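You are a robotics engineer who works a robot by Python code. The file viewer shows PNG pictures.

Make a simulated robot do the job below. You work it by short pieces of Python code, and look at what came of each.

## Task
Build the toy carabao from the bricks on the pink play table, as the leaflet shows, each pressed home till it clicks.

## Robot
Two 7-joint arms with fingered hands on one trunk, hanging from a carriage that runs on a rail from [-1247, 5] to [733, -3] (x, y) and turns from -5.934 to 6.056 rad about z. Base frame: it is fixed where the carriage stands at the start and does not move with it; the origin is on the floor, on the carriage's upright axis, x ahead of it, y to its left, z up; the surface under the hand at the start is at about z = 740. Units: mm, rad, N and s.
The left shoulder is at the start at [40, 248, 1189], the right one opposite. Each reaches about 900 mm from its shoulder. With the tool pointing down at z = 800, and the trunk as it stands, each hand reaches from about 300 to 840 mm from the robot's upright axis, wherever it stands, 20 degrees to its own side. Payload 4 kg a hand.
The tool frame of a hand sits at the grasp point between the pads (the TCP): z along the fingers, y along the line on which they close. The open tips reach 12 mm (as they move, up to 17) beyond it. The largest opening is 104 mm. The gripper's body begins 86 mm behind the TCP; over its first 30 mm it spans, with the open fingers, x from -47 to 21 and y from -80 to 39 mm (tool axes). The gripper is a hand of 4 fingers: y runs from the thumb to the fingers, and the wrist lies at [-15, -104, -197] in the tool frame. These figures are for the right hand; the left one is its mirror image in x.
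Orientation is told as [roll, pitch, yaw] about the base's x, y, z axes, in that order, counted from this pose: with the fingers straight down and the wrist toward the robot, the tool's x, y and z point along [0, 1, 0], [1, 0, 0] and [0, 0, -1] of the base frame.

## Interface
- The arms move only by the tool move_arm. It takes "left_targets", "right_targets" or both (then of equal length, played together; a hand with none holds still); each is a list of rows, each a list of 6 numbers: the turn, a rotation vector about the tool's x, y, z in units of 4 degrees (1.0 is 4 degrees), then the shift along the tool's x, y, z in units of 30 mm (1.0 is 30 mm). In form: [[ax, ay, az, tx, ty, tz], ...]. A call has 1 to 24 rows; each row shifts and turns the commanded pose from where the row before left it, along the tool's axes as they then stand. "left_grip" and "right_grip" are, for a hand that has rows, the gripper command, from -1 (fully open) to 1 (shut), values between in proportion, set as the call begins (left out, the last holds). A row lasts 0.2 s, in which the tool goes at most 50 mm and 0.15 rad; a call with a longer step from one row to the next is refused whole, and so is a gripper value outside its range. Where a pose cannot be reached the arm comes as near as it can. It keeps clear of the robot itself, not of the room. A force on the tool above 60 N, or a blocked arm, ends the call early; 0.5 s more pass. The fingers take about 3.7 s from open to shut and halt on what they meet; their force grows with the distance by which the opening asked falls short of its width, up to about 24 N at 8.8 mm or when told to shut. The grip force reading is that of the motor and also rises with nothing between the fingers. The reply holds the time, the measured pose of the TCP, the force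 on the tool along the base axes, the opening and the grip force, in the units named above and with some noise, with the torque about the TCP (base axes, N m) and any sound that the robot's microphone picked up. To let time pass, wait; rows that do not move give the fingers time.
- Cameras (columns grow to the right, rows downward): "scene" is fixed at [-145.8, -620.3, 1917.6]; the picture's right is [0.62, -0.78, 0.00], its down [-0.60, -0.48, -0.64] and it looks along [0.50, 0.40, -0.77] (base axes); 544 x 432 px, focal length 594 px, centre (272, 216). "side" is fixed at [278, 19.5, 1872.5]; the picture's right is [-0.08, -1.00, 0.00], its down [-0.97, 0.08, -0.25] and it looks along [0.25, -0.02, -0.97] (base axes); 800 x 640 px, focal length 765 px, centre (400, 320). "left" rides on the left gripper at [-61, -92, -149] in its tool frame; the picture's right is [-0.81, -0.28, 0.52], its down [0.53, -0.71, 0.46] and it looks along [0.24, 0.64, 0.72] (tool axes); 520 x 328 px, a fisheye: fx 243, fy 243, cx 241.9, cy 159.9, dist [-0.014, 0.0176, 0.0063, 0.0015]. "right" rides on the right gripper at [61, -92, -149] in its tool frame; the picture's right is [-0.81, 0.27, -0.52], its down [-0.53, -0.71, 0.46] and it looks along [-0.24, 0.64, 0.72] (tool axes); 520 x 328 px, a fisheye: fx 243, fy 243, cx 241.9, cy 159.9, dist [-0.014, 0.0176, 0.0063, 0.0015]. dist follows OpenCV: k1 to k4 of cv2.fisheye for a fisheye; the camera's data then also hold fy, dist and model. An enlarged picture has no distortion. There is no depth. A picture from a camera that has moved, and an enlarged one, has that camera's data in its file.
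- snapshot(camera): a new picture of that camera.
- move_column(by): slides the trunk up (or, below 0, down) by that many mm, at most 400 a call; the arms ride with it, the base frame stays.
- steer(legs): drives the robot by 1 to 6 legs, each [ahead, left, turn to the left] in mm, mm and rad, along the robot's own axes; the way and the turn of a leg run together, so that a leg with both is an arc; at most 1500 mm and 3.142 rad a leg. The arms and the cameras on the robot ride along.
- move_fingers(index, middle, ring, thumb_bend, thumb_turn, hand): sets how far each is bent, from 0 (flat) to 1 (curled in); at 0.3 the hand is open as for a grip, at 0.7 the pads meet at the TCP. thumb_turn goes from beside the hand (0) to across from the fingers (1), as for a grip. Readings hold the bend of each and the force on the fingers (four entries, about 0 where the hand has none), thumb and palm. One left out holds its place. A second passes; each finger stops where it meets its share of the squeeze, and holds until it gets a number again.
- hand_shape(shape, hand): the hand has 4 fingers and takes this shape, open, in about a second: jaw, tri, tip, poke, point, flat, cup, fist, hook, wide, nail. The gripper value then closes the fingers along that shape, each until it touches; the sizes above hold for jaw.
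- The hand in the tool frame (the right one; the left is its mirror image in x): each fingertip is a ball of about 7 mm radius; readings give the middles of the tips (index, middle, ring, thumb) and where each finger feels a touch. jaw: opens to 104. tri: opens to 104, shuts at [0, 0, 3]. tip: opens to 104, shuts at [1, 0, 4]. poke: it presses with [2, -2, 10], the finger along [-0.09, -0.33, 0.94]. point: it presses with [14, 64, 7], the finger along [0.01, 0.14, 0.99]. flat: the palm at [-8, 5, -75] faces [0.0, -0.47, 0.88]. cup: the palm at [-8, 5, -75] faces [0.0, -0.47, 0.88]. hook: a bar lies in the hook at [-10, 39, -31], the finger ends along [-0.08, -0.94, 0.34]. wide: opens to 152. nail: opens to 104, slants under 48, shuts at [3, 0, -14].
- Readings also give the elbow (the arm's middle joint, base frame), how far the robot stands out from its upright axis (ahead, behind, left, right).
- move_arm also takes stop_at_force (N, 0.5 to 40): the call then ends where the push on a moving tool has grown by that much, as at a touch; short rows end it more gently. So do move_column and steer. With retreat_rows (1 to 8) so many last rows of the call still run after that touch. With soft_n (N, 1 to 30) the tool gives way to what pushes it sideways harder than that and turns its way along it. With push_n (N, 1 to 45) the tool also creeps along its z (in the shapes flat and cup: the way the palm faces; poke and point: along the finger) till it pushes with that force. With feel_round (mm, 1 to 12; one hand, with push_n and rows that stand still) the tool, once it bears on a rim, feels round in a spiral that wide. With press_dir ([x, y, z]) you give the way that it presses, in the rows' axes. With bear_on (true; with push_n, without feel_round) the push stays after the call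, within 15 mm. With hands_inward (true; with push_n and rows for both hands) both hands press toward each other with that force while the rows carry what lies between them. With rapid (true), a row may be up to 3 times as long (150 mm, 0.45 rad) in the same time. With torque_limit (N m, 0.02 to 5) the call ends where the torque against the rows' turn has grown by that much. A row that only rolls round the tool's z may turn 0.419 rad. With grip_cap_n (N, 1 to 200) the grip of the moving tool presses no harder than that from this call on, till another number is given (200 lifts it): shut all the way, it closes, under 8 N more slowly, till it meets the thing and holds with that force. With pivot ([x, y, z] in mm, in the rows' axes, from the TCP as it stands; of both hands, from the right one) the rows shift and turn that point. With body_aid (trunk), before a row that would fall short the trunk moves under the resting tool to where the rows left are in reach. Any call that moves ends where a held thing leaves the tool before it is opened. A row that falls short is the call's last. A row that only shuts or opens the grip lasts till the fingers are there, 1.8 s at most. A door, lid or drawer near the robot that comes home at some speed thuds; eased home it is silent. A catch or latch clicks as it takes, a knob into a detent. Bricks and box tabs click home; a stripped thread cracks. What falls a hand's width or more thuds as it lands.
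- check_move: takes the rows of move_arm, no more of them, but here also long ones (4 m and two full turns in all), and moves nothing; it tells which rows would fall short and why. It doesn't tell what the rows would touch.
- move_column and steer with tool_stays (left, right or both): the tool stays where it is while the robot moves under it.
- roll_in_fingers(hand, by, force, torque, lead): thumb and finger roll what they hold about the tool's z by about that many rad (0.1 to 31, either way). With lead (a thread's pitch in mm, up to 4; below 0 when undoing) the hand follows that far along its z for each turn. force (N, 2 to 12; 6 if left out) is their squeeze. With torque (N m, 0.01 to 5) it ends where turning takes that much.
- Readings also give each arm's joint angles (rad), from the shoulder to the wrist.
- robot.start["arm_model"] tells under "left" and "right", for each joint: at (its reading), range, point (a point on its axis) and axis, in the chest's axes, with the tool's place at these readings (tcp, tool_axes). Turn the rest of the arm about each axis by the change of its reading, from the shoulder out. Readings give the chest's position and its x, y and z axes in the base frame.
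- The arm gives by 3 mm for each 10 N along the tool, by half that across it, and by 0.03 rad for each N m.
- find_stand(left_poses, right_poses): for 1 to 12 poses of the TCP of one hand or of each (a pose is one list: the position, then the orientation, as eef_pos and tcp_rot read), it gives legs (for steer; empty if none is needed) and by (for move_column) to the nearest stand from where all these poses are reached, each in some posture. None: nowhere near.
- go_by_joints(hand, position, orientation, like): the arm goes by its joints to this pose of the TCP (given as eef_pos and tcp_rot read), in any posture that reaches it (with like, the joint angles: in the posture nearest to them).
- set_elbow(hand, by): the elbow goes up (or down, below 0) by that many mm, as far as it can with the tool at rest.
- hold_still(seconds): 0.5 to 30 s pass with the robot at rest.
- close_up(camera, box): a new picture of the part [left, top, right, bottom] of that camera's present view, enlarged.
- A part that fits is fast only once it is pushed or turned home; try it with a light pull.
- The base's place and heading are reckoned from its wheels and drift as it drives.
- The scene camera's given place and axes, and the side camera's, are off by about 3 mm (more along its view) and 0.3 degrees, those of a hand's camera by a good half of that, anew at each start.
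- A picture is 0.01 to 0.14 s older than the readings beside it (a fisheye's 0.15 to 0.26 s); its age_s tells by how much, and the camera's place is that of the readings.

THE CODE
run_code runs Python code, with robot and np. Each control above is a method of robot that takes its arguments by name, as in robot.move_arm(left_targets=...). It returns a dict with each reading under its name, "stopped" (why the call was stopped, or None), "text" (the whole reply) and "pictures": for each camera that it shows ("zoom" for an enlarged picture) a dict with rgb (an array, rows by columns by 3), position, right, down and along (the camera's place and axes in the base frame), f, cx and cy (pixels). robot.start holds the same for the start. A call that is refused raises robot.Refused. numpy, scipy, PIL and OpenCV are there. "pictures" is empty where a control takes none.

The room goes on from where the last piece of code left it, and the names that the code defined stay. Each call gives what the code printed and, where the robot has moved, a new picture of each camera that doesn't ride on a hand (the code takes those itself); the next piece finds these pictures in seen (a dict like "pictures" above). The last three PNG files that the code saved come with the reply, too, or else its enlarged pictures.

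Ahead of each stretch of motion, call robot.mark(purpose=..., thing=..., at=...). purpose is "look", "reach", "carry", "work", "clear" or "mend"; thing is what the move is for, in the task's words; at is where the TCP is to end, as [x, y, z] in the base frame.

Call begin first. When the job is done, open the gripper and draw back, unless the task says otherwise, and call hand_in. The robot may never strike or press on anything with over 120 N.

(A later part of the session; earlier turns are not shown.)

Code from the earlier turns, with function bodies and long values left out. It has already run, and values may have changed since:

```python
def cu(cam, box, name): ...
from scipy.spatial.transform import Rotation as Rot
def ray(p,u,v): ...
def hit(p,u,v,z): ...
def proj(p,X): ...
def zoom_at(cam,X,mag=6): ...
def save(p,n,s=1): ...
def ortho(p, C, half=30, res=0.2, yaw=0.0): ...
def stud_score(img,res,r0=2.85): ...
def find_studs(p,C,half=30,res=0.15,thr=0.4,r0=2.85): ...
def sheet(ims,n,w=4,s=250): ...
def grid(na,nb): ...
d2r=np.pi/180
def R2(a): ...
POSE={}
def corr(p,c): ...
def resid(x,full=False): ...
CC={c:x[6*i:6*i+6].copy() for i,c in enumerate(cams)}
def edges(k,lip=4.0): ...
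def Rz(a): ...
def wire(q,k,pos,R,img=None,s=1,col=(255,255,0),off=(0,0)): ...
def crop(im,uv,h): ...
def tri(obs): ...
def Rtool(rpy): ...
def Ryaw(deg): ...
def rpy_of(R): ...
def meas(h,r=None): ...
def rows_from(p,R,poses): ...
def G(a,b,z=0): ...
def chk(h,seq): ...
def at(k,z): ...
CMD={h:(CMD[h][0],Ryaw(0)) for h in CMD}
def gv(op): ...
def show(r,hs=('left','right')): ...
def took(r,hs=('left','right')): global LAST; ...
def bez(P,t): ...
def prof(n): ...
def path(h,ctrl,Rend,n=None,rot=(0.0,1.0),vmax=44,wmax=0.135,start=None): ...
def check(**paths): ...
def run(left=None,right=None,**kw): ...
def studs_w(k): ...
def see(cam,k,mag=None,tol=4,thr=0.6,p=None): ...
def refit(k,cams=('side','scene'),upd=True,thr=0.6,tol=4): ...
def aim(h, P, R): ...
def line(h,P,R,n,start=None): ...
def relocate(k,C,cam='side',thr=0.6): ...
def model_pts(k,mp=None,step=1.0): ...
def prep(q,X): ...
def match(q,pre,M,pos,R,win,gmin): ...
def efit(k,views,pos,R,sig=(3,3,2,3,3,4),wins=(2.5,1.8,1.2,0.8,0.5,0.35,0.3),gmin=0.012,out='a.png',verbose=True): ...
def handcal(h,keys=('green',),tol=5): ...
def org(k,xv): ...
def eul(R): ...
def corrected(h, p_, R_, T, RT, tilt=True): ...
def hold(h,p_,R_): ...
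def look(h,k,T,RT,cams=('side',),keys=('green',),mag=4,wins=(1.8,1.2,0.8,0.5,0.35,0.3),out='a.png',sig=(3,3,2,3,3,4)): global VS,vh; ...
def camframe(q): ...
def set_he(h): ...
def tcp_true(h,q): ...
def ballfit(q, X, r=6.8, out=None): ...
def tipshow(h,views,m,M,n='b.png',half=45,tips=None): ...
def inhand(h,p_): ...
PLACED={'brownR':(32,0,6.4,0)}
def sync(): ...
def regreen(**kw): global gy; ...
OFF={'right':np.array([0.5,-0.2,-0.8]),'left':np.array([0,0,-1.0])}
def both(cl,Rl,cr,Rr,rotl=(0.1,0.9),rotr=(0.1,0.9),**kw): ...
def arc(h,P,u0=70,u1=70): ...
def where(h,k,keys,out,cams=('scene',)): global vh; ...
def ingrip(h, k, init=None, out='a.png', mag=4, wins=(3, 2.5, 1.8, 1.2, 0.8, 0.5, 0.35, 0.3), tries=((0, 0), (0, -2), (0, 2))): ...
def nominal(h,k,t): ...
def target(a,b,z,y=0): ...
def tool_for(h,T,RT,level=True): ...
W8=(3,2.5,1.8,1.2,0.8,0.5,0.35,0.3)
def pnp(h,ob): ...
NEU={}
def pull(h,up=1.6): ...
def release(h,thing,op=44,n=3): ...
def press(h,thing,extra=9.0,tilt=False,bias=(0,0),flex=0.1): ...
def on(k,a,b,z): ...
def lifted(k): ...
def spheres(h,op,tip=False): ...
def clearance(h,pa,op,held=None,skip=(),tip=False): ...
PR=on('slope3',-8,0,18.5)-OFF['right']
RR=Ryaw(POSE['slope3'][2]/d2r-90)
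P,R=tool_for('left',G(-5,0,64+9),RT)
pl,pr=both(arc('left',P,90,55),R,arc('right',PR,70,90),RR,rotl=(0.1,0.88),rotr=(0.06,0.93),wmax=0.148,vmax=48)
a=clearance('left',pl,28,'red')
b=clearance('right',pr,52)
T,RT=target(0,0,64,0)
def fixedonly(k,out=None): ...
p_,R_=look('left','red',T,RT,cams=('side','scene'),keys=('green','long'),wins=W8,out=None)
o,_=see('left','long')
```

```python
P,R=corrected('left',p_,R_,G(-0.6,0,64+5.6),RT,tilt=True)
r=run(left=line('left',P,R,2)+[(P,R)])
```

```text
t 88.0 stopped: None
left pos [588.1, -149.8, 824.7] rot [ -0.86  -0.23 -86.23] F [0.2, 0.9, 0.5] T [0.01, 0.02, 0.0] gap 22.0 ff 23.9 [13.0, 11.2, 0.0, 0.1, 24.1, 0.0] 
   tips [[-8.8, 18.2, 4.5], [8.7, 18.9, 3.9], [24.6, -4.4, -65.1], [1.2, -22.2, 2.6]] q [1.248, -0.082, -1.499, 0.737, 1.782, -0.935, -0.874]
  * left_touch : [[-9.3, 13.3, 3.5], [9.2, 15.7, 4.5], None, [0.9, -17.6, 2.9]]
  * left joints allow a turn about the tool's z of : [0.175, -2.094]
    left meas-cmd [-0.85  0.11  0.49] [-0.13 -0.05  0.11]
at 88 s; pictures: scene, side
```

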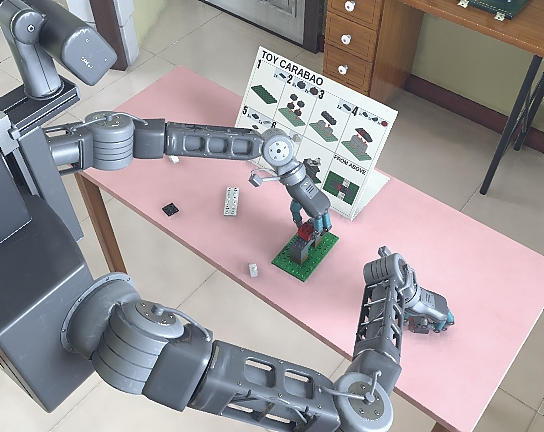

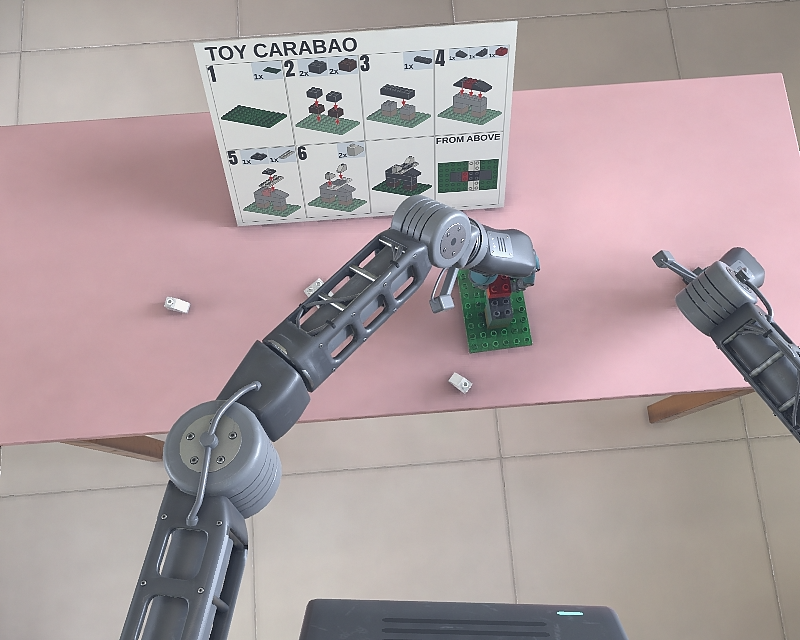

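```python
regreen(); T,RT=target(0,0,64,0)
p_,R_=look('left','red',T,RT,cams=('side','scene'),keys=('green','long'),wins=W8); m,M=inhand('left',p_)
_=fixedonly('red')
```

```text
green side 26 [-0.02  0.01]
  green scene 34 [ 0.01 -0.04]
green change [-0.01 -0.  ] -0.0
pnp left 61 c [ 1.05  1.22 -0.19  0.14  0.31  0.48] rms 0.116
fit red dx [-0.3   0.75  0.79  0.68 -0.07 -1.2 ] sd [0.06 0.1  0.17 0.13 0.1  0.08] inliers [(203, 336)]
  hand only: off [-1.3   1.01  5.27] rot [ 0.9  -0.15 -1.12]
fit red dx [ 0.06 -0.14  0.02 -0.5   0.34 -0.07] sd [0.02 0.02 0.03 0.09 0.08 0.05] inliers [(153, 336), (184, 336), (145, 336)]
  all: off [-1.3   0.78  5.29] rot [ 0.4   0.18 -1.18]
  in hand [-2.03 -3.   15.93]
true tcp [ 586.05 -147.95  825.13] [ -0.85  -0.05 -86.77] in hand [-0.11 -0.97 16.35] true-cmd [-2.9   1.96  0.93]
fit red dx [-0.03 -0.09  0.23 -0.26  0.06 -0.18] sd [0.03 0.03 0.05 0.13 0.1  0.08] inliers [(164, 336), (188, 336)]
  fixed only: off [-1.34  0.65  5.52] rot [ 0.14  0.23 -1.37]
at 88 s; pictures: a.png
```

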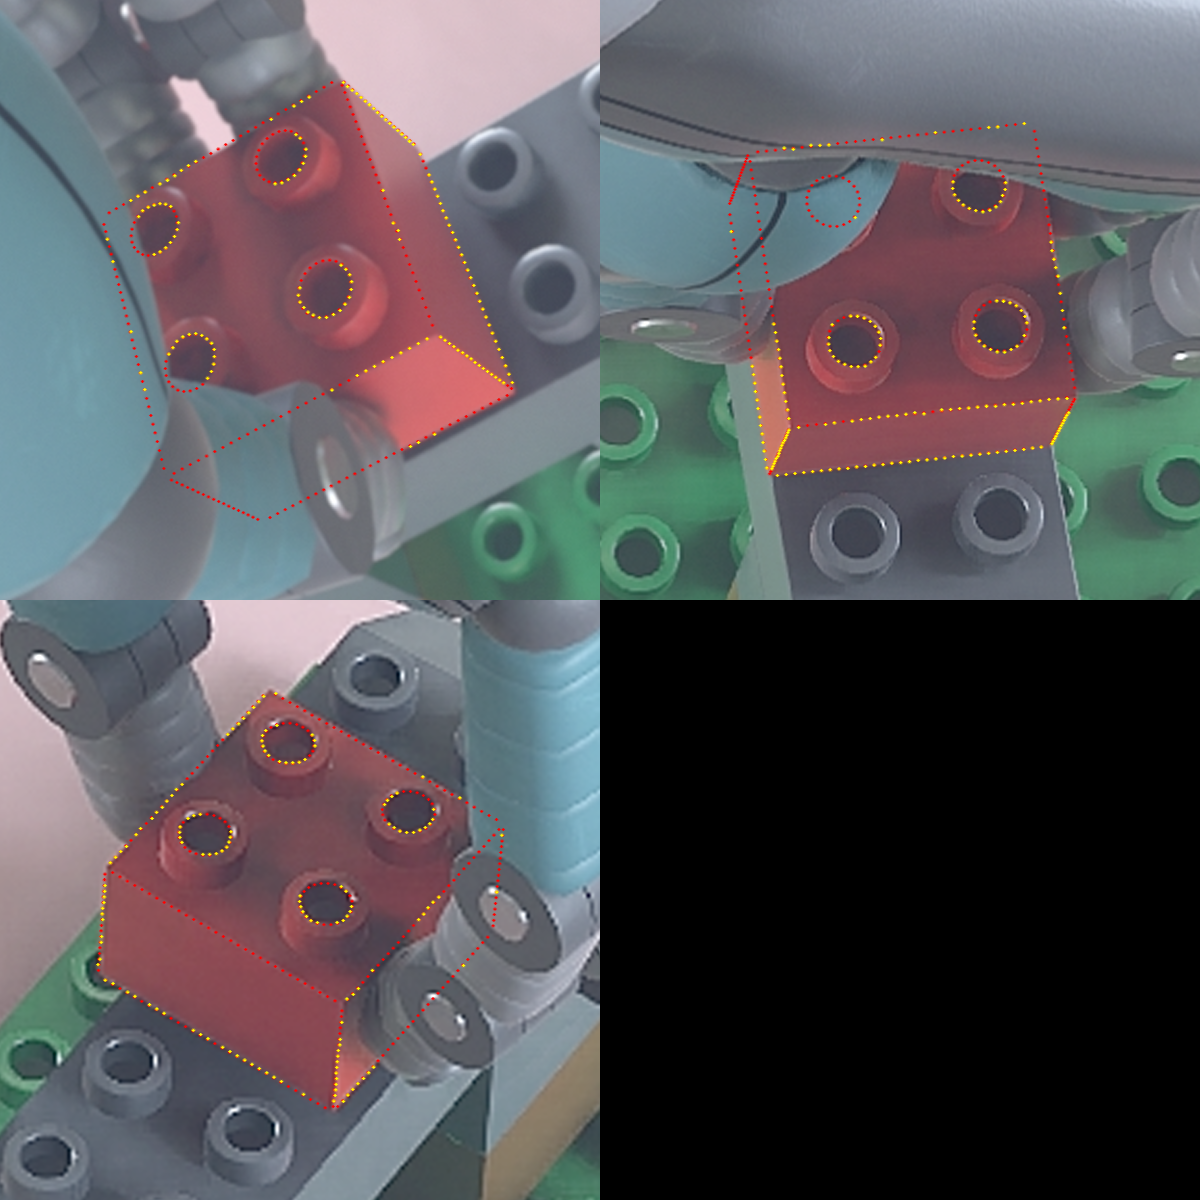

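```python
r=press('left','red 2x2 brick',10.5,flex=0.15)
if 'click' in str(r.get('heard')): pull('left',1.8)
```

```text
t 90.2 stopped: None
left pos [590.3, -151.6, 818.6] rot [ -0.74  -0.11 -85.31] F [-3.8, 3.9, 16.3] T [0.12, 0.03, 0.01] gap 23.1 ff 23.9 [12.3, 10.9, 0.1, 0.0, 27.1, 0.0] 
   tips [[-9.4, 17.0, 2.6], [8.0, 18.1, 3.3], [24.6, -4.4, -65.1], [1.3, -22.7, 2.8]] q [1.236, -0.098, -1.494, 0.709, 1.77, -0.922, -0.874]
  * left_touch : [[-9.3, 13.2, 3.3], [8.4, 13.5, 3.3], None, [-0.2, -19.9, 3.5]]
  * left joints allow a turn about the tool's z of : [0.175, -1.92]
  * heard : click
    left meas-cmd [ 1.51 -2.06 10.18] [-0.01 -0.16 -0.16]
t 91.2 stopped: None
left pos [591.3, -150.5, 822.2] rot [ -0.74  -0.06 -85.31] F [-0.8, -0.1, -0.6] T [0.01, 0.03, 0.02] gap 22.3 ff 24.0 [11.1, 11.5, 0.0, 0.1, 22.6, 0.1] 
   tips [[-7.6, 17.6, 4.4], [8.0, 18.1, 3.3], [24.6, -4.4, -65.1], [0.6, -21.3, 2.7]] q [1.241, -0.093, -1.489, 0.717, 1.765, -0.93, -0.866]
  * left_touch : [[-8.0, 14.6, 4.3], [7.8, 14.3, 3.1], None, [1.0, -18.6, 2.6]]
  * left joints allow a turn about the tool's z of : [0.175, -2.094]
    left meas-cmd [0.99 0.13 1.48] [ 0.05 -0.15 -0.16]
at 91 s; pictures: scene, side
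```

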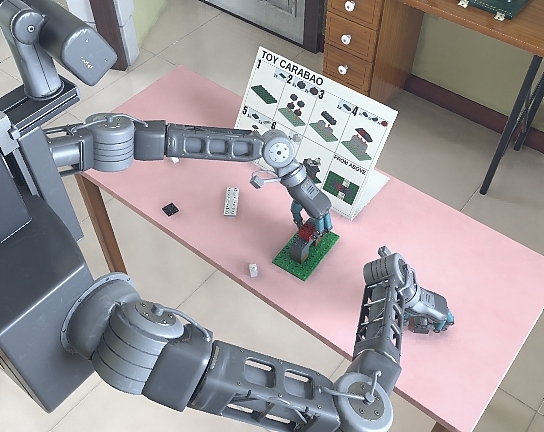

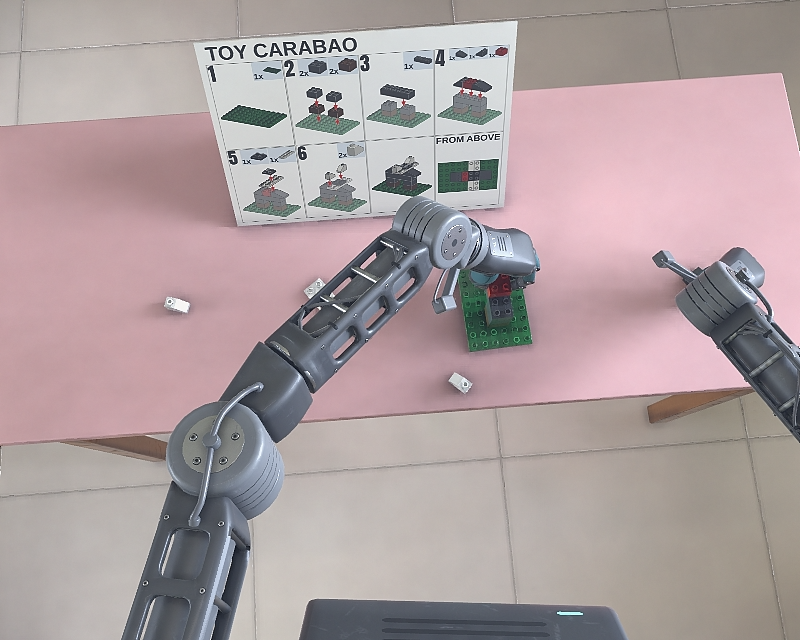

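```python
PLACED['red']=(0,0,64,0); lifted('red')
m,M=meas('right'); ingrip('right','slope3',nominal('right','slope3',[8,0,18.5]),'b.png')
```

```text
fit green dx [-0.71 -0.19  1.81  0.03 -1.32 -0.01] sd [0.02 0.01 0.03 0.04 0.04 0.01] inliers [(408, 2217), (448, 2217)]
fit red dx [-0.34 -0.23  0.23  0.39 -0.58 -0.04] sd [0.06 0.03 0.09 0.17 0.25 0.15] inliers [(79, 336), (32, 336)]
plate lift under piece 1.8 | piece off its seat [-0.25 -0.15  0.24] [ 0.39 -0.58 -0.04]
fit slope3 dx [ 0.01 -0.03 -0.06 -0.03  0.04 -0.01] sd [0.03 0.09 0.15 0.2  0.19 0.11] inliers [(168, 343)]
right slope3 in hand [ 8.18  0.5  18.8 ] rot vs nominal (tool axes) [-0.2  -0.06  0.24]
at 91 s; pictures: a.png, b.png
```

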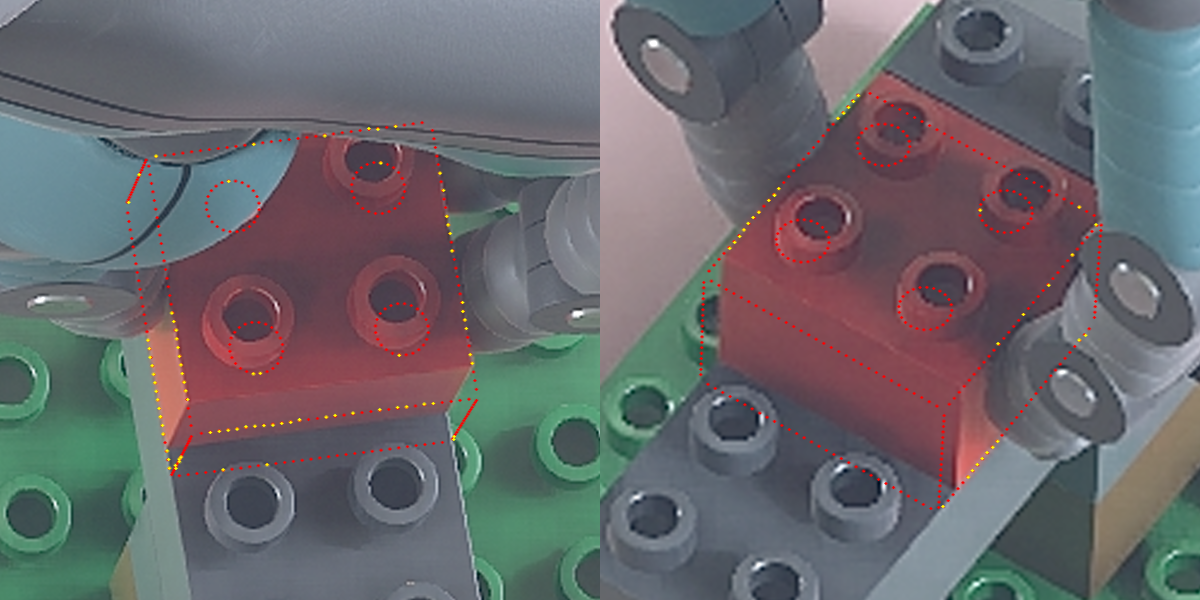

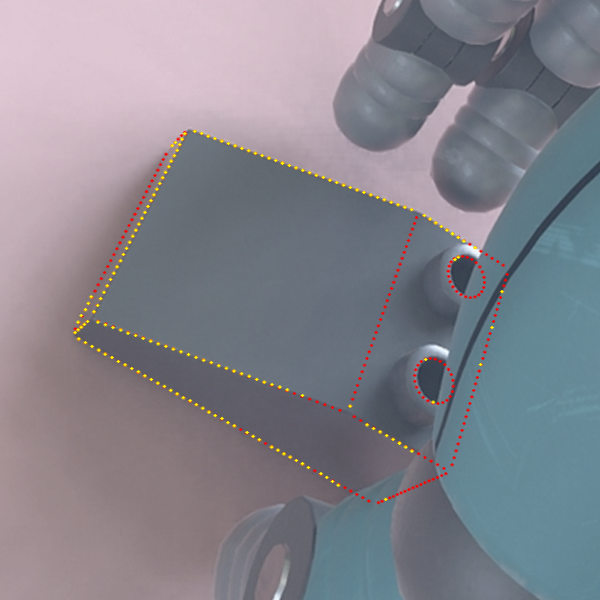

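```python
regreen(tol=7); lifted('red')
```

```text
green side 32 [2.05 0.59]
  green scene 36 [3.1  0.46]
green change [ 2.22 -0.06] 0.11
fit green dx [-0.27 -0.02  1.91  0.09 -1.12 -0.06] sd [0.01 0.01 0.02 0.03 0.02 0.01] inliers [(832, 2217), (1156, 2217)]
fit red dx [ 0.14 -0.08  0.11  0.    0.05 -0.01] sd [0.02 0.02 0.05 0.12 0.09 0.07] inliers [(175, 336), (175, 336)]
plate lift under piece 1.9 | piece off its seat [ 0.13 -0.08  0.11] [ 0.    0.05 -0.01]
at 91 s; pictures: a.png
```

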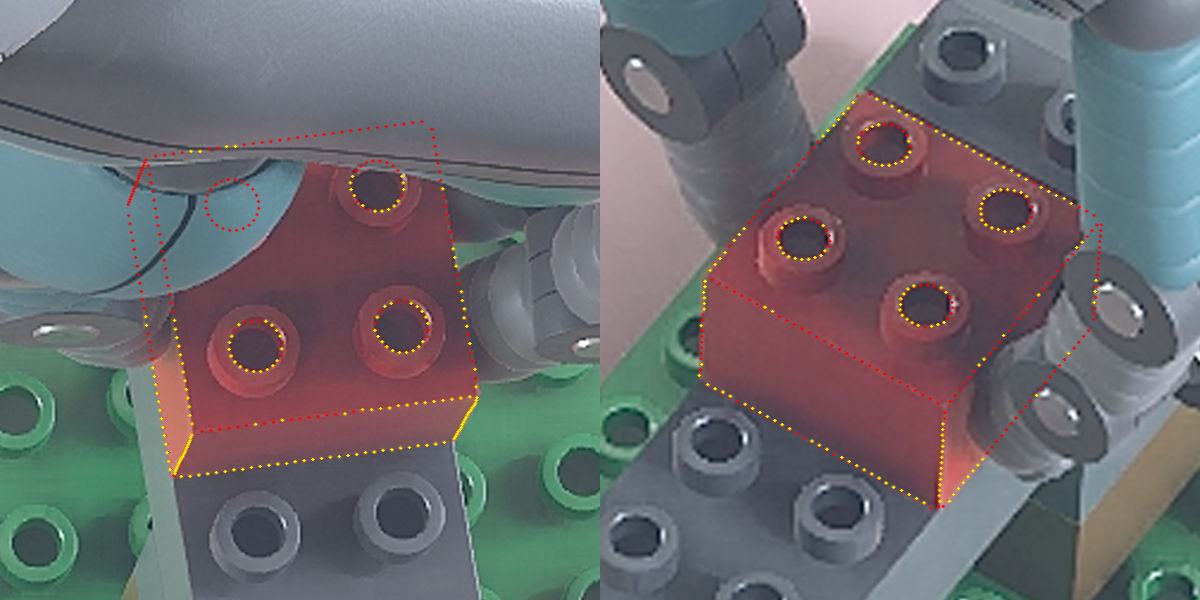

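```python
PL,RL=NEU['left']
PR,RR=CMD['right']; PR=PR+RR@np.array([0.1,1.0,3.3])
robot.mark(purpose='reach',thing='dark grey 3x2 slope (right hand; the left lets go of the red brick)',at=PR.tolist())
r=run(left=[(PL,RL)]*7,right=[(PR,RR)]*7,right_grip=1.0,left_grip=gv(48))
```

```text
t 93.0 stopped: None
left pos [590.8, -150.6, 820.0] rot [ -0.86  -0.11 -85.31] F [0.0, 0.2, 0.6] T [0.03, -0.02, 0.01] gap 47.7 ff 0.0 [0.0, 0.0, 0.1, 0.1, 0.0, 0.0] 
   tips [[-8.0, 30.3, 3.8], [8.9, 31.1, 3.8], [24.7, -7.0, -55.5], [-0.3, -31.6, 3.1]] q [1.237, -0.094, -1.489, 0.717, 1.763, -0.927, -0.867]
right pos [577.9, -474.3, 756.8] rot [ -0.06  -0.06 -56.78] F [0.2, -0.3, 0.9] T [-0.01, 0.02, -0.01] gap 24.4 ff 24.2 [11.6, 10.0, 0.1, 0.1, 21.6, 0.1] 
   tips [[9.3, 18.1, 3.7], [-9.2, 18.0, 3.8], [-23.9, -7.1, -60.9], [0.0, -23.0, 2.9]] q [0.766, 0.995, -1.096, 1.464, 0.506, -1.262, 1.607]
  * left_mean force : [-0.21, 0.06, 0.0]
  * right_mean force : [0.1, 0.2, -0.03]
  * right_touch : [[8.9, 12.7, 4.1], [-9.4, 14.4, 1.7], None, [1.1, -18.1, 3.3]]
  * left joints allow a turn about the tool's z of : [0.175, -2.094]
  * right joints allow a turn about the tool's z of : [1.571, -1.047]
    left meas-cmd [0.49 0.03 1.08] [-0.02 -0.04 -0.16]
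    right meas-cmd [ 1.29 -0.1   2.4 ] [-0.08  0.02  0.3 ]
at 93 s; pictures: scene, side
```

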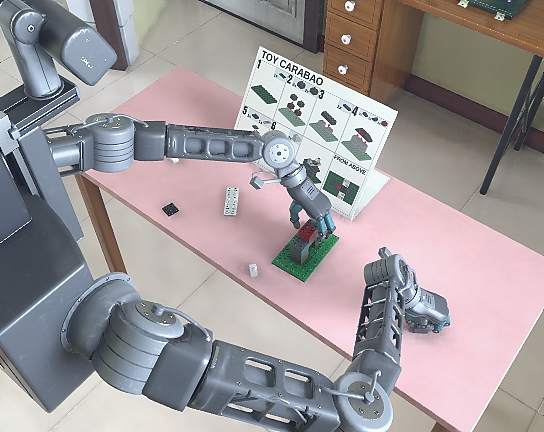

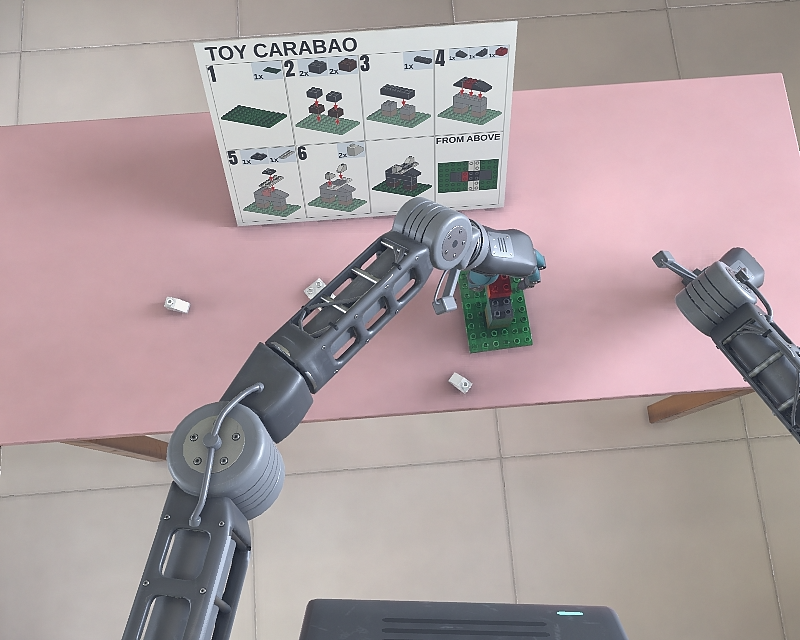

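```python
regreen(tol=6)
ingrip('right','slope3',nominal('right','slope3',[8,-2,15.5]),'a.png')
OFF['right']=np.array([0.3,1.4,1.5])
T,RT=target(-40,0,64,180); P,R=tool_for('right',G(-45,0,64+9),RT); print(P,rpy_of(R)/d2r)
OFF['left']=np.array([-0.8,0.4,1.2])
PL=at('black',19)-OFF['left']; RL=Ryaw(POSE['black'][2]/d2r)
p0=CMD['right'][0]
def fastrot(h,ctrl,Rend,n=23,i0=1,i1=21):
    pa=path(h,ctrl,Rend,n=n); R0_=CMD[h][1]; w=Rot.from_matrix(R0_.T@Rend).as_rotvec()
    v=np.zeros(n); v[i0:i1]=1; v[i0]=v[i1-1]=0.5; f=np.cumsum(v)/v.sum(); print('turn/row',np.linalg.norm(w)/v.sum())
    return [(p,R0_@Rot.from_rotvec(w*a).as_matrix()) for (p,_),a in zip(pa,f)]
pr=fastrot('right',arc('right',P,90,55),R); pr.append(pr[-1])
pl=path('left',arc('left',PL,80,80),RL,rot=(0.12,0.88))
a=clearance('left',pl,48); b=clearance('right',pr,28,'slope3'); check(left=pl,right=pr)
```

```text
green side 30 [-1.62 -0.23]
  green scene 38 [-1.23 -0.78]
green change [-2.16 -0.54] -0.08
fit slope3 dx [-0.   -0.01 -0.02  0.05 -0.02  0.02] sd [0.04 0.13 0.23 0.24 0.2  0.12] inliers [(133, 343)]
right slope3 in hand [ 7.02 -3.28 14.99] rot vs nominal (tool axes) [ 0.24 -1.74 -1.98]
[ 548.72 -148.73  825.99] [ 0.    0.   90.98]
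turn/row 0.13600654265859236
clearance left {'long': (8.0, 0), 'red': (5.1, 1), 'slope2': (10.3, 0), 'black': (7.3, 17)}
clearance right {'red': (3.8, 19), 'long': (3.4, 22), 'grey1': (22.6, 22)}
check: 24 rows; every row is in reach
at 93 s; pictures: scene, side, a.png
```

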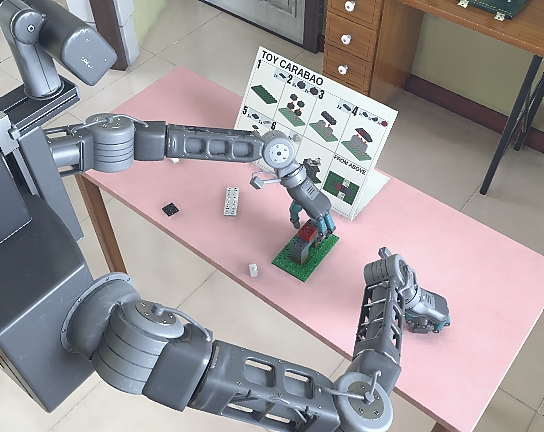

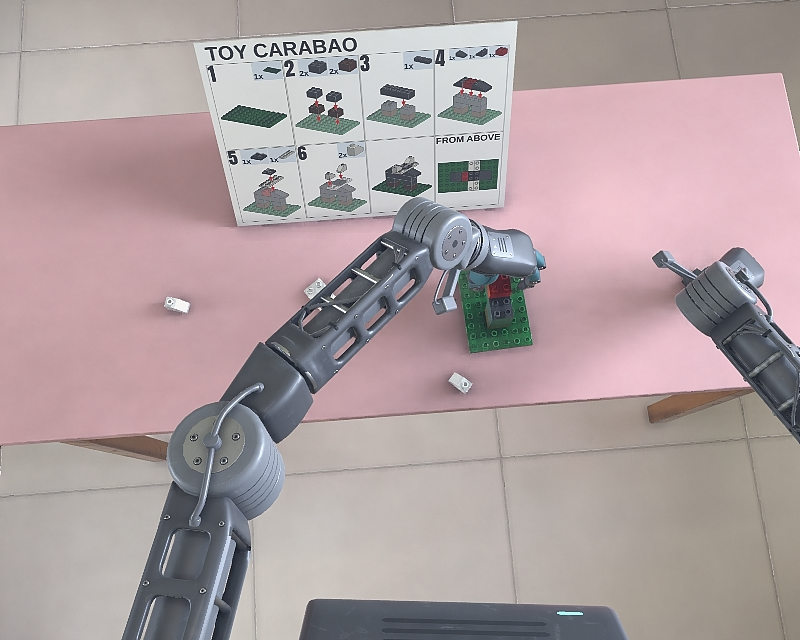

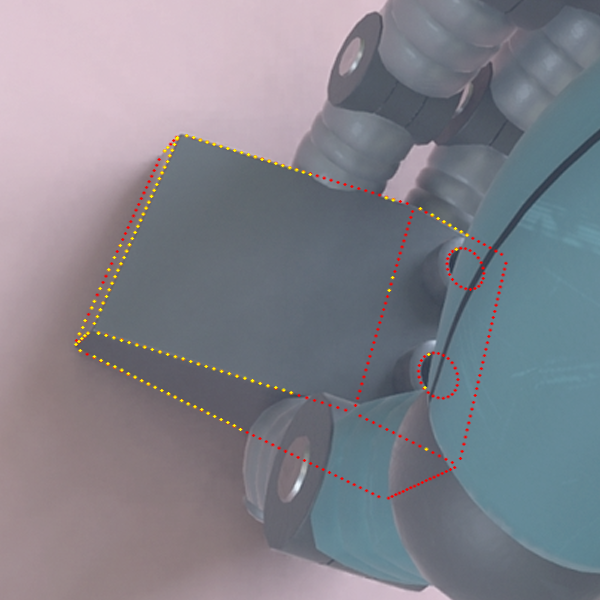

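```python
robot.mark(purpose='carry',thing='dark grey 3x2 slope (right hand; the left reaches for the black 2x2 plate)',at=(P+[5,0,-9]).tolist())
r=run(left=pl,right=pr)
```

```text
t 98.0 stopped: None
left pos [475.5, 205.1, 758.3] rot [ -0.23   0.06 -12.43] F [1.0, -0.8, 1.1] T [0.02, -0.01, 0.0] gap 47.6 ff 0.0 [0.0, 0.0, 0.0, 0.0, 0.0, 0.2] 
   tips [[-8.0, 30.3, 3.8], [8.9, 31.1, 3.8], [24.7, -7.0, -55.5], [-0.3, -31.6, 3.1]] q [1.152, 1.047, -1.784, 2.03, 0.428, -0.845, 1.26]
right pos [547.2, -149.3, 827.7] rot [ 0.17  0.06 91.04] F [0.3, -0.5, -0.1] T [0.03, 0.04, -0.01] gap 23.6 ff 24.5 [11.6, 10.0, 0.0, 0.1, 21.6, 0.1] 
   tips [[9.3, 18.1, 3.7], [-9.2, 18.0, 3.8], [-25.4, -4.4, -65.8], [0.0, -23.0, 2.9]] q [1.0, 0.719, -1.171, 1.433, 1.717, -1.164, -1.08]
  * right_touch : [[8.6, 13.0, 3.9], [-8.6, 14.0, 3.2], None, [0.4, -18.8, 2.8]]
  * left joints allow a turn about the tool's z of : [0.524, -2.094]
  * right joints allow a turn about the tool's z of : [3.665, -2.094]
    left meas-cmd [ 0.72 -0.51  1.  ] [-0.21  0.11 -0.05]
    right meas-cmd [-1.52 -0.57  1.71] [-0.06  0.17  0.06]
at 98 s; pictures: scene, side
```

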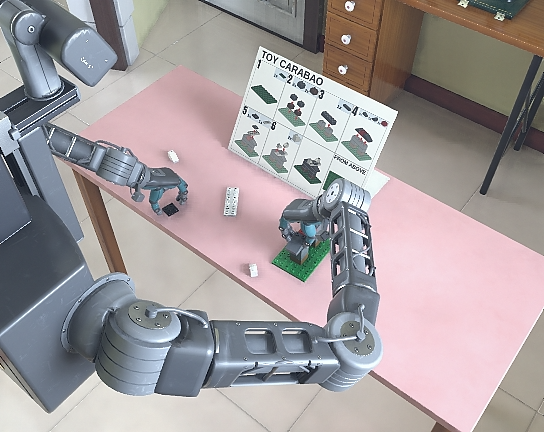

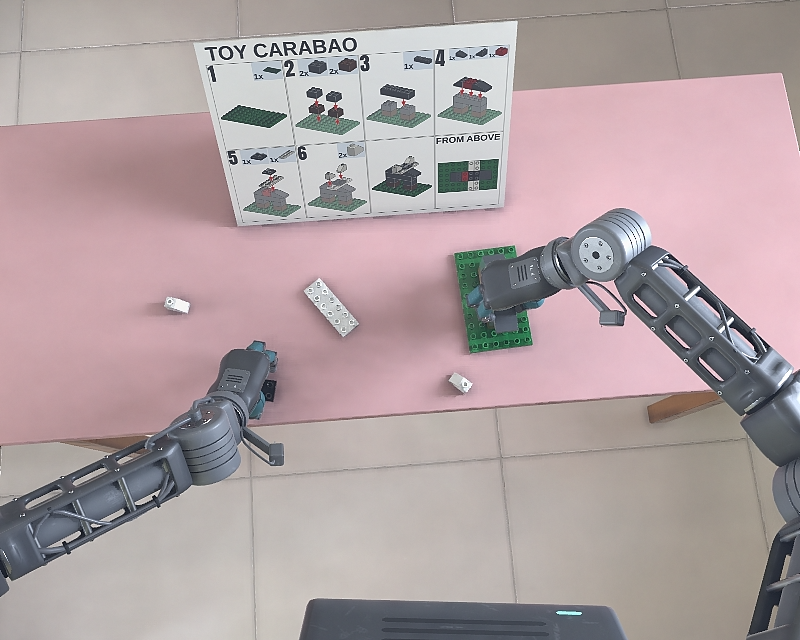

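```python
regreen(); T,RT=target(-40,0,64,180)
p_,R_=look('right','slope3',T,RT,cams=('side','scene'),keys=('green',),wins=W8); m,M=inhand('right',p_)
_=fixedonly('slope3')
```

```text
green side 26 [ 0. -0.]
  green scene 29 [0.2  0.07]
green change [ 0.02 -0.03] 0.01
pnp right 56 c [ 0.37 -2.3   5.2  -0.08  0.08 -0.13] rms 0.058
fit slope3 dx [ 0.41  2.   -1.1  -0.94  0.03 -0.3 ] sd [0.04 0.1  0.18 0.16 0.2  0.1 ] inliers [(150, 343)]
  hand only: off [-6.47 -0.36  8.14] rot [-1.18 -1.55 -0.23]
fit slope3 dx [-0.05 -0.35  0.63  0.1   0.33 -0.18] sd [0.02 0.02 0.04 0.12 0.12 0.06] inliers [(132, 343), (100, 343), (178, 343)]
  all: off [-6.58 -0.7   8.77] rot [-1.08 -1.22 -0.41]
  in hand [ 6.7  -1.77 15.45]
true tcp [ 547.7  -146.94  826.28] [-0.21  0.09 90.91] in hand [ 7.33 -4.14 13.99] true-cmd [-1.02  1.8   0.29]
fit slope3 dx [ 0.11  0.03 -0.12  1.03  0.16  0.27] sd [0.03 0.02 0.05 0.18 0.13 0.09] inliers [(105, 343), (188, 343)]
  fixed only: off [-6.5  -0.49  8.65] rot [-0.04 -1.05 -0.16]
at 98 s; pictures: a.png
```

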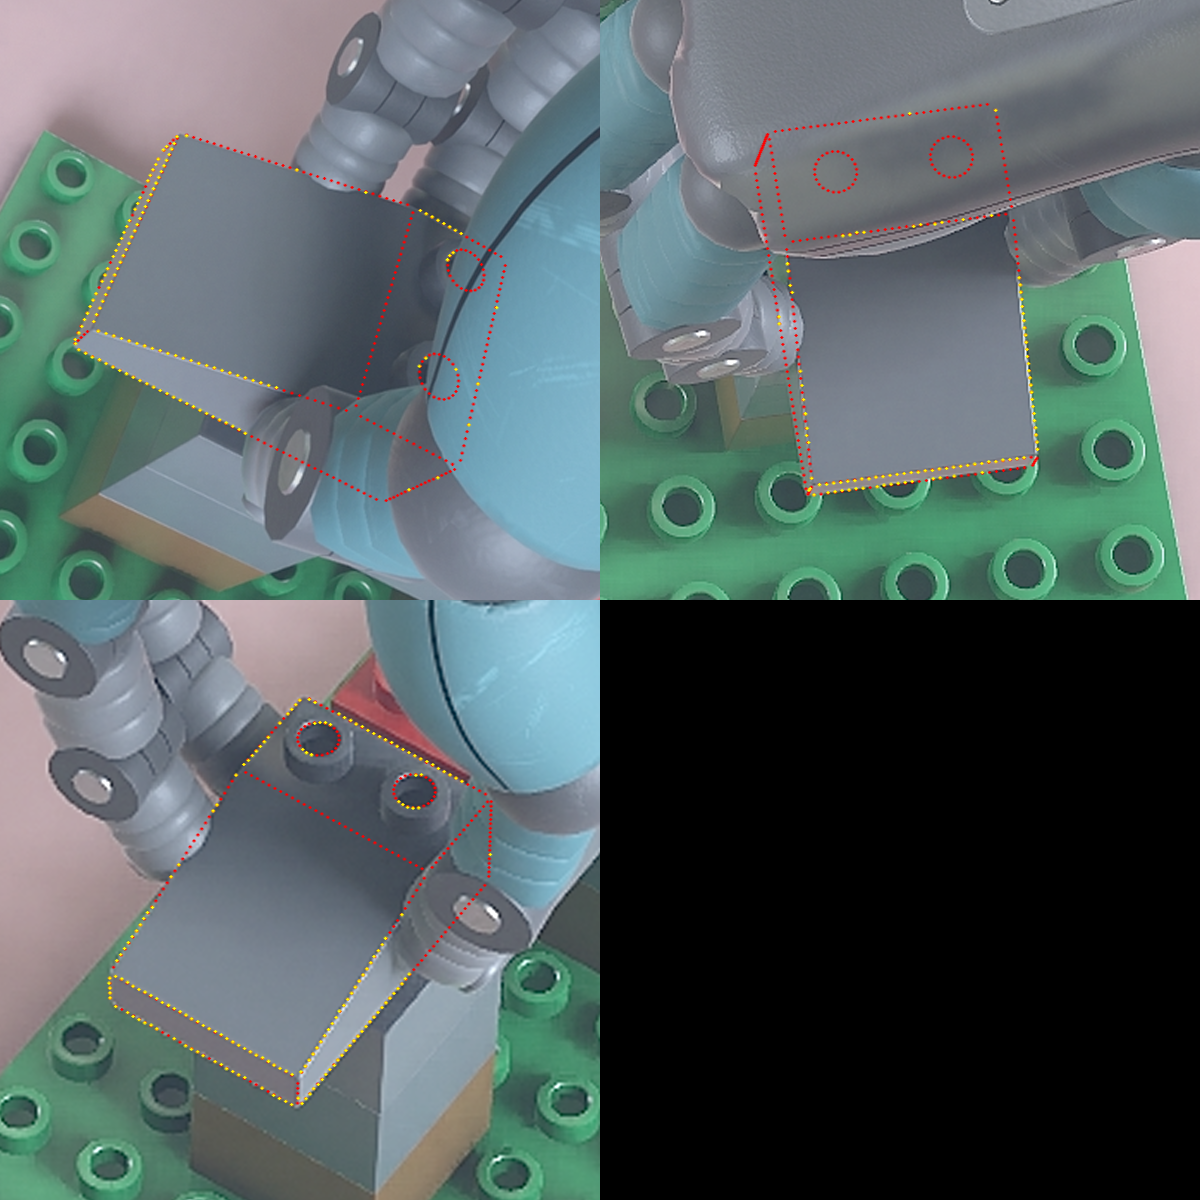

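```python
def avgpose(a,b): return (a[0]+b[0])/2,Rot.from_matrix(np.array([a[1],b[1]])).mean().as_matrix()
p_,R_=avgpose((p_,R_),_)
def press(h,thing,extra=9.0,tilt=False,bias=(0,0),flex=0.12):
    P,R=corrected(h,p_,R_,T,RT,tilt=tilt); P=P+np.r_[bias,0]; NEU[h]=(P,R); h0=(p_-T)[2]
    robot.mark(purpose='work',thing=thing,at=P.tolist())
    u=P-np.array([40,248 if h=='left' else -248,0]); u[2]=0; u/=np.linalg.norm(u)
    d=CMD[h][0]-P; d[2]=0
    pa=[(P+d*0.35+[0,0,h0*0.6+5.2*0.4],R),(P+d*0.07+[0,0,h0*0.25+5.2*0.75],R),(P+d*0.02+[0,0,5.0],R)] if h0>6.5 else [(P+[0,0,max(4.6,h0-1)],R)]
    zs=[4.0,2.5,1.0]+list(np.linspace(1,-extra,int(np.ceil((extra+1)/2.5))+1)[1:])
    return run(**{h:pa+[(P+[0,0,z]-u*flex*max(0,2-z),R) for z in zs]})
r=press('right','dark grey 3x2 slope',9.5,tilt=True,flex=0.14)
if 'click' in str(r.get('heard')): pull('right',2.4)
```

```text
t 100.5 stopped: None
right pos [556.4, -149.2, 816.1] rot [ 0.92 -0.63 91.44] F [-3.5, -1.1, 17.1] T [-0.09, 0.02, 0.02] gap 23.9 ff 24.2 [13.1, 11.4, 0.1, 0.1, 25.5, 0.1] 
   tips [[9.5, 16.9, 3.8], [-9.2, 18.0, 3.8], [-25.4, -4.4, -65.8], [0.0, -23.0, 2.9]] q [0.993, 0.679, -1.164, 1.358, 1.733, -1.18, -1.129]
  * right_touch : [[8.7, 13.5, 4.4], [-9.4, 13.9, 2.4], None, [0.4, -17.5, 2.8]]
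  * right joints allow a turn about the tool's z of : [3.84, -1.92]
  * heard : click
    right meas-cmd [ 2.43 -0.64  8.44] [ 0.05 -0.21  0.17]
t 101.5 stopped: None
right pos [556.7, -150.5, 817.8] rot [ 1.2  -0.46 91.5 ] F [0.2, -0.9, -0.5] T [-0.02, 0.03, -0.03] gap 23.2 ff 24.1 [12.4, 10.2, 0.1, 0.0, 22.7, 0.1] 
   tips [[9.5, 16.9, 3.8], [-9.2, 18.0, 3.8], [-25.4, -4.4, -65.8], [0.0, -23.0, 2.9]] q [0.997, 0.677, -1.162, 1.354, 1.731, -1.19, -1.127]
  * right_touch : [[9.0, 13.3, 4.3], [-9.0, 14.2, 2.9], None, [0.7, -17.5, 2.5]]
  * right joints allow a turn about the tool's z of : [3.84, -1.92]
    right meas-cmd [ 1.15 -2.24 -1.76] [-0.13  0.08  0.24]
at 101 s; pictures: scene, side
```

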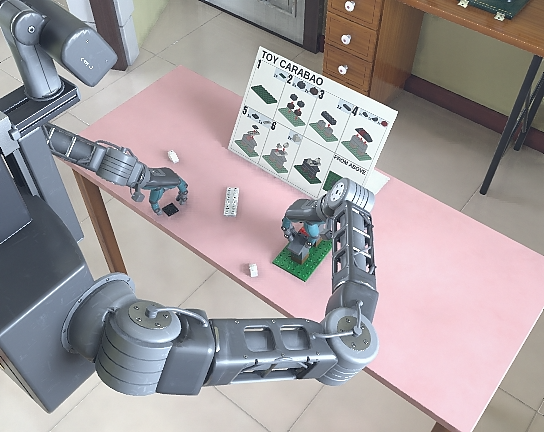

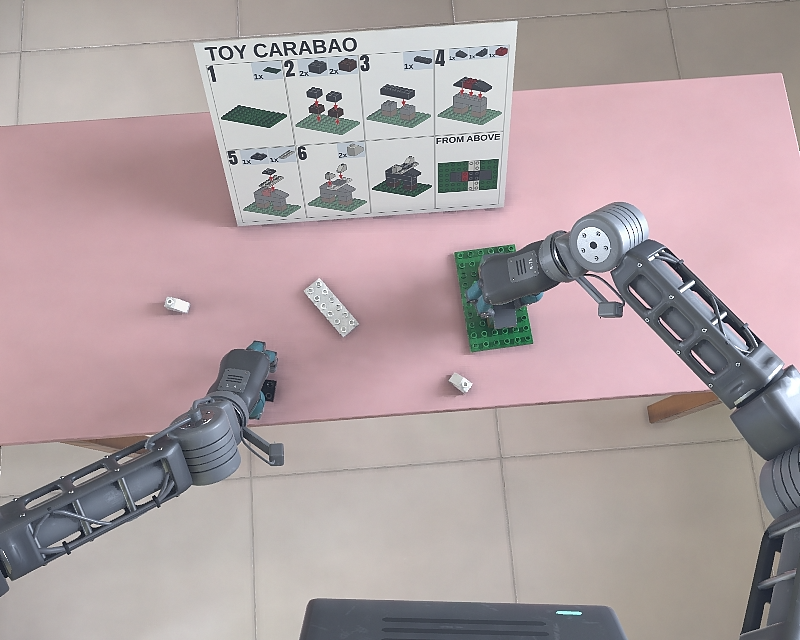

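```python
PLACED['slope3']=(-40,0,64,180); regreen(tol=7); lifted('slope3')
```

```text
green side 28 [ 1.63 -0.63]
  green scene 30 [ 2.28 -0.98]
green change [ 1.71 -0.61] 0.36
fit green dx [-0.01  0.06 -0.06 -0.02  0.    0.02] sd [0.01 0.01 0.02 0.03 0.02 0.01] inliers [(1067, 2217), (876, 2217)]
fit slope3 dx [ 0.21  0.   -0.15 -0.53  0.59 -0.39] sd [0.03 0.02 0.06 0.16 0.15 0.09] inliers [(102, 343), (169, 343)]
plate lift under piece -0.06 | piece off its seat [ 0.11 -0.09 -0.15] [-0.54  0.59 -0.39]
at 101 s; pictures: a.png
```

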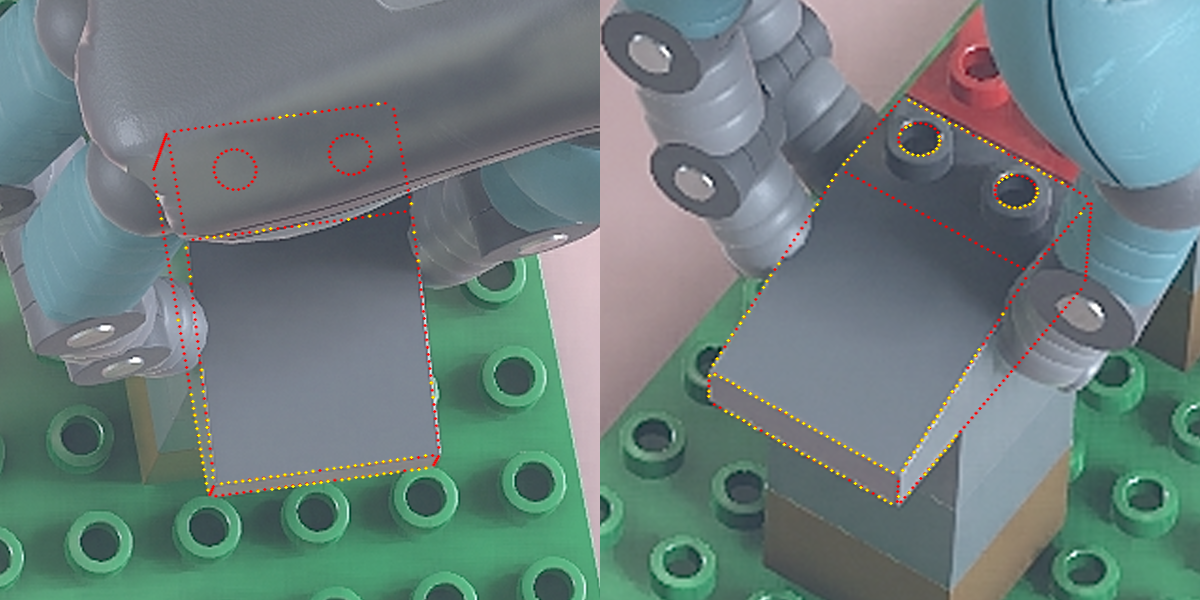

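```python
PR,RR=CMD['right']; NEU['right']=(PR.copy(),RR); PR=PR+[0,0,1.5]
r=run(right=[(PR,RR)]*2)
lifted('slope3')
c=handcal('left',('black','wplate')); vh=corr(zoom_at('left',at('black',10),3),c); m,M=inhand('left',at('black',0))
tipshow('left',[vh,corr(zoom_at('scene',m,6),CC['scene'])],m,M,'b.png',50)
```

```text
t 101.9 stopped: None
right pos [557.8, -149.8, 820.2] rot [ 1.15 -0.46 91.39] F [0.3, 0.3, -0.3] T [0.03, 0.03, 0.02] gap 23.2 ff 24.1 [12.5, 10.2, 0.0, 0.0, 22.7, 0.0] 
   tips [[9.5, 16.9, 3.8], [-9.2, 18.0, 3.8], [-25.4, -4.4, -65.8], [0.0, -23.0, 2.9]] q [1.0, 0.675, -1.161, 1.353, 1.731, -1.194, -1.126]
  * right_touch : [[9.1, 13.0, 3.1], [-8.3, 13.6, 2.9], None, [-0.4, -18.1, 2.6]]
  * right joints allow a turn about the tool's z of : [3.84, -1.92]
    right meas-cmd [ 2.25 -1.54 -0.86] [-0.13  0.02  0.12]
fit green dx [0.05 0.23 0.73 0.06 0.53 0.02] sd [0.01 0.01 0.02 0.03 0.01 0.01] inliers [(1121, 2217), (772, 2217)]
fit slope3 dx [ 0.3   0.13 -0.19 -0.7   0.51 -0.32] sd [0.03 0.02 0.06 0.16 0.13 0.08] inliers [(131, 343), (174, 343)]
plate lift under piece 1.09 | piece off its seat [ 0.21  0.   -0.19] [-0.7   0.51 -0.32]
pnp left 16 c [ 0.51  1.41 -0.76 -0.14  0.18  0.09] rms 0.031
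true tcp [474.27 204.99 759.69] [ -0.29   0.21 -12.41] in hand [ 1.04 -0.43 20.19] true-cmd [-0.51 -0.62  2.39]
at 102 s; pictures: scene, side, a.png, b.png
```

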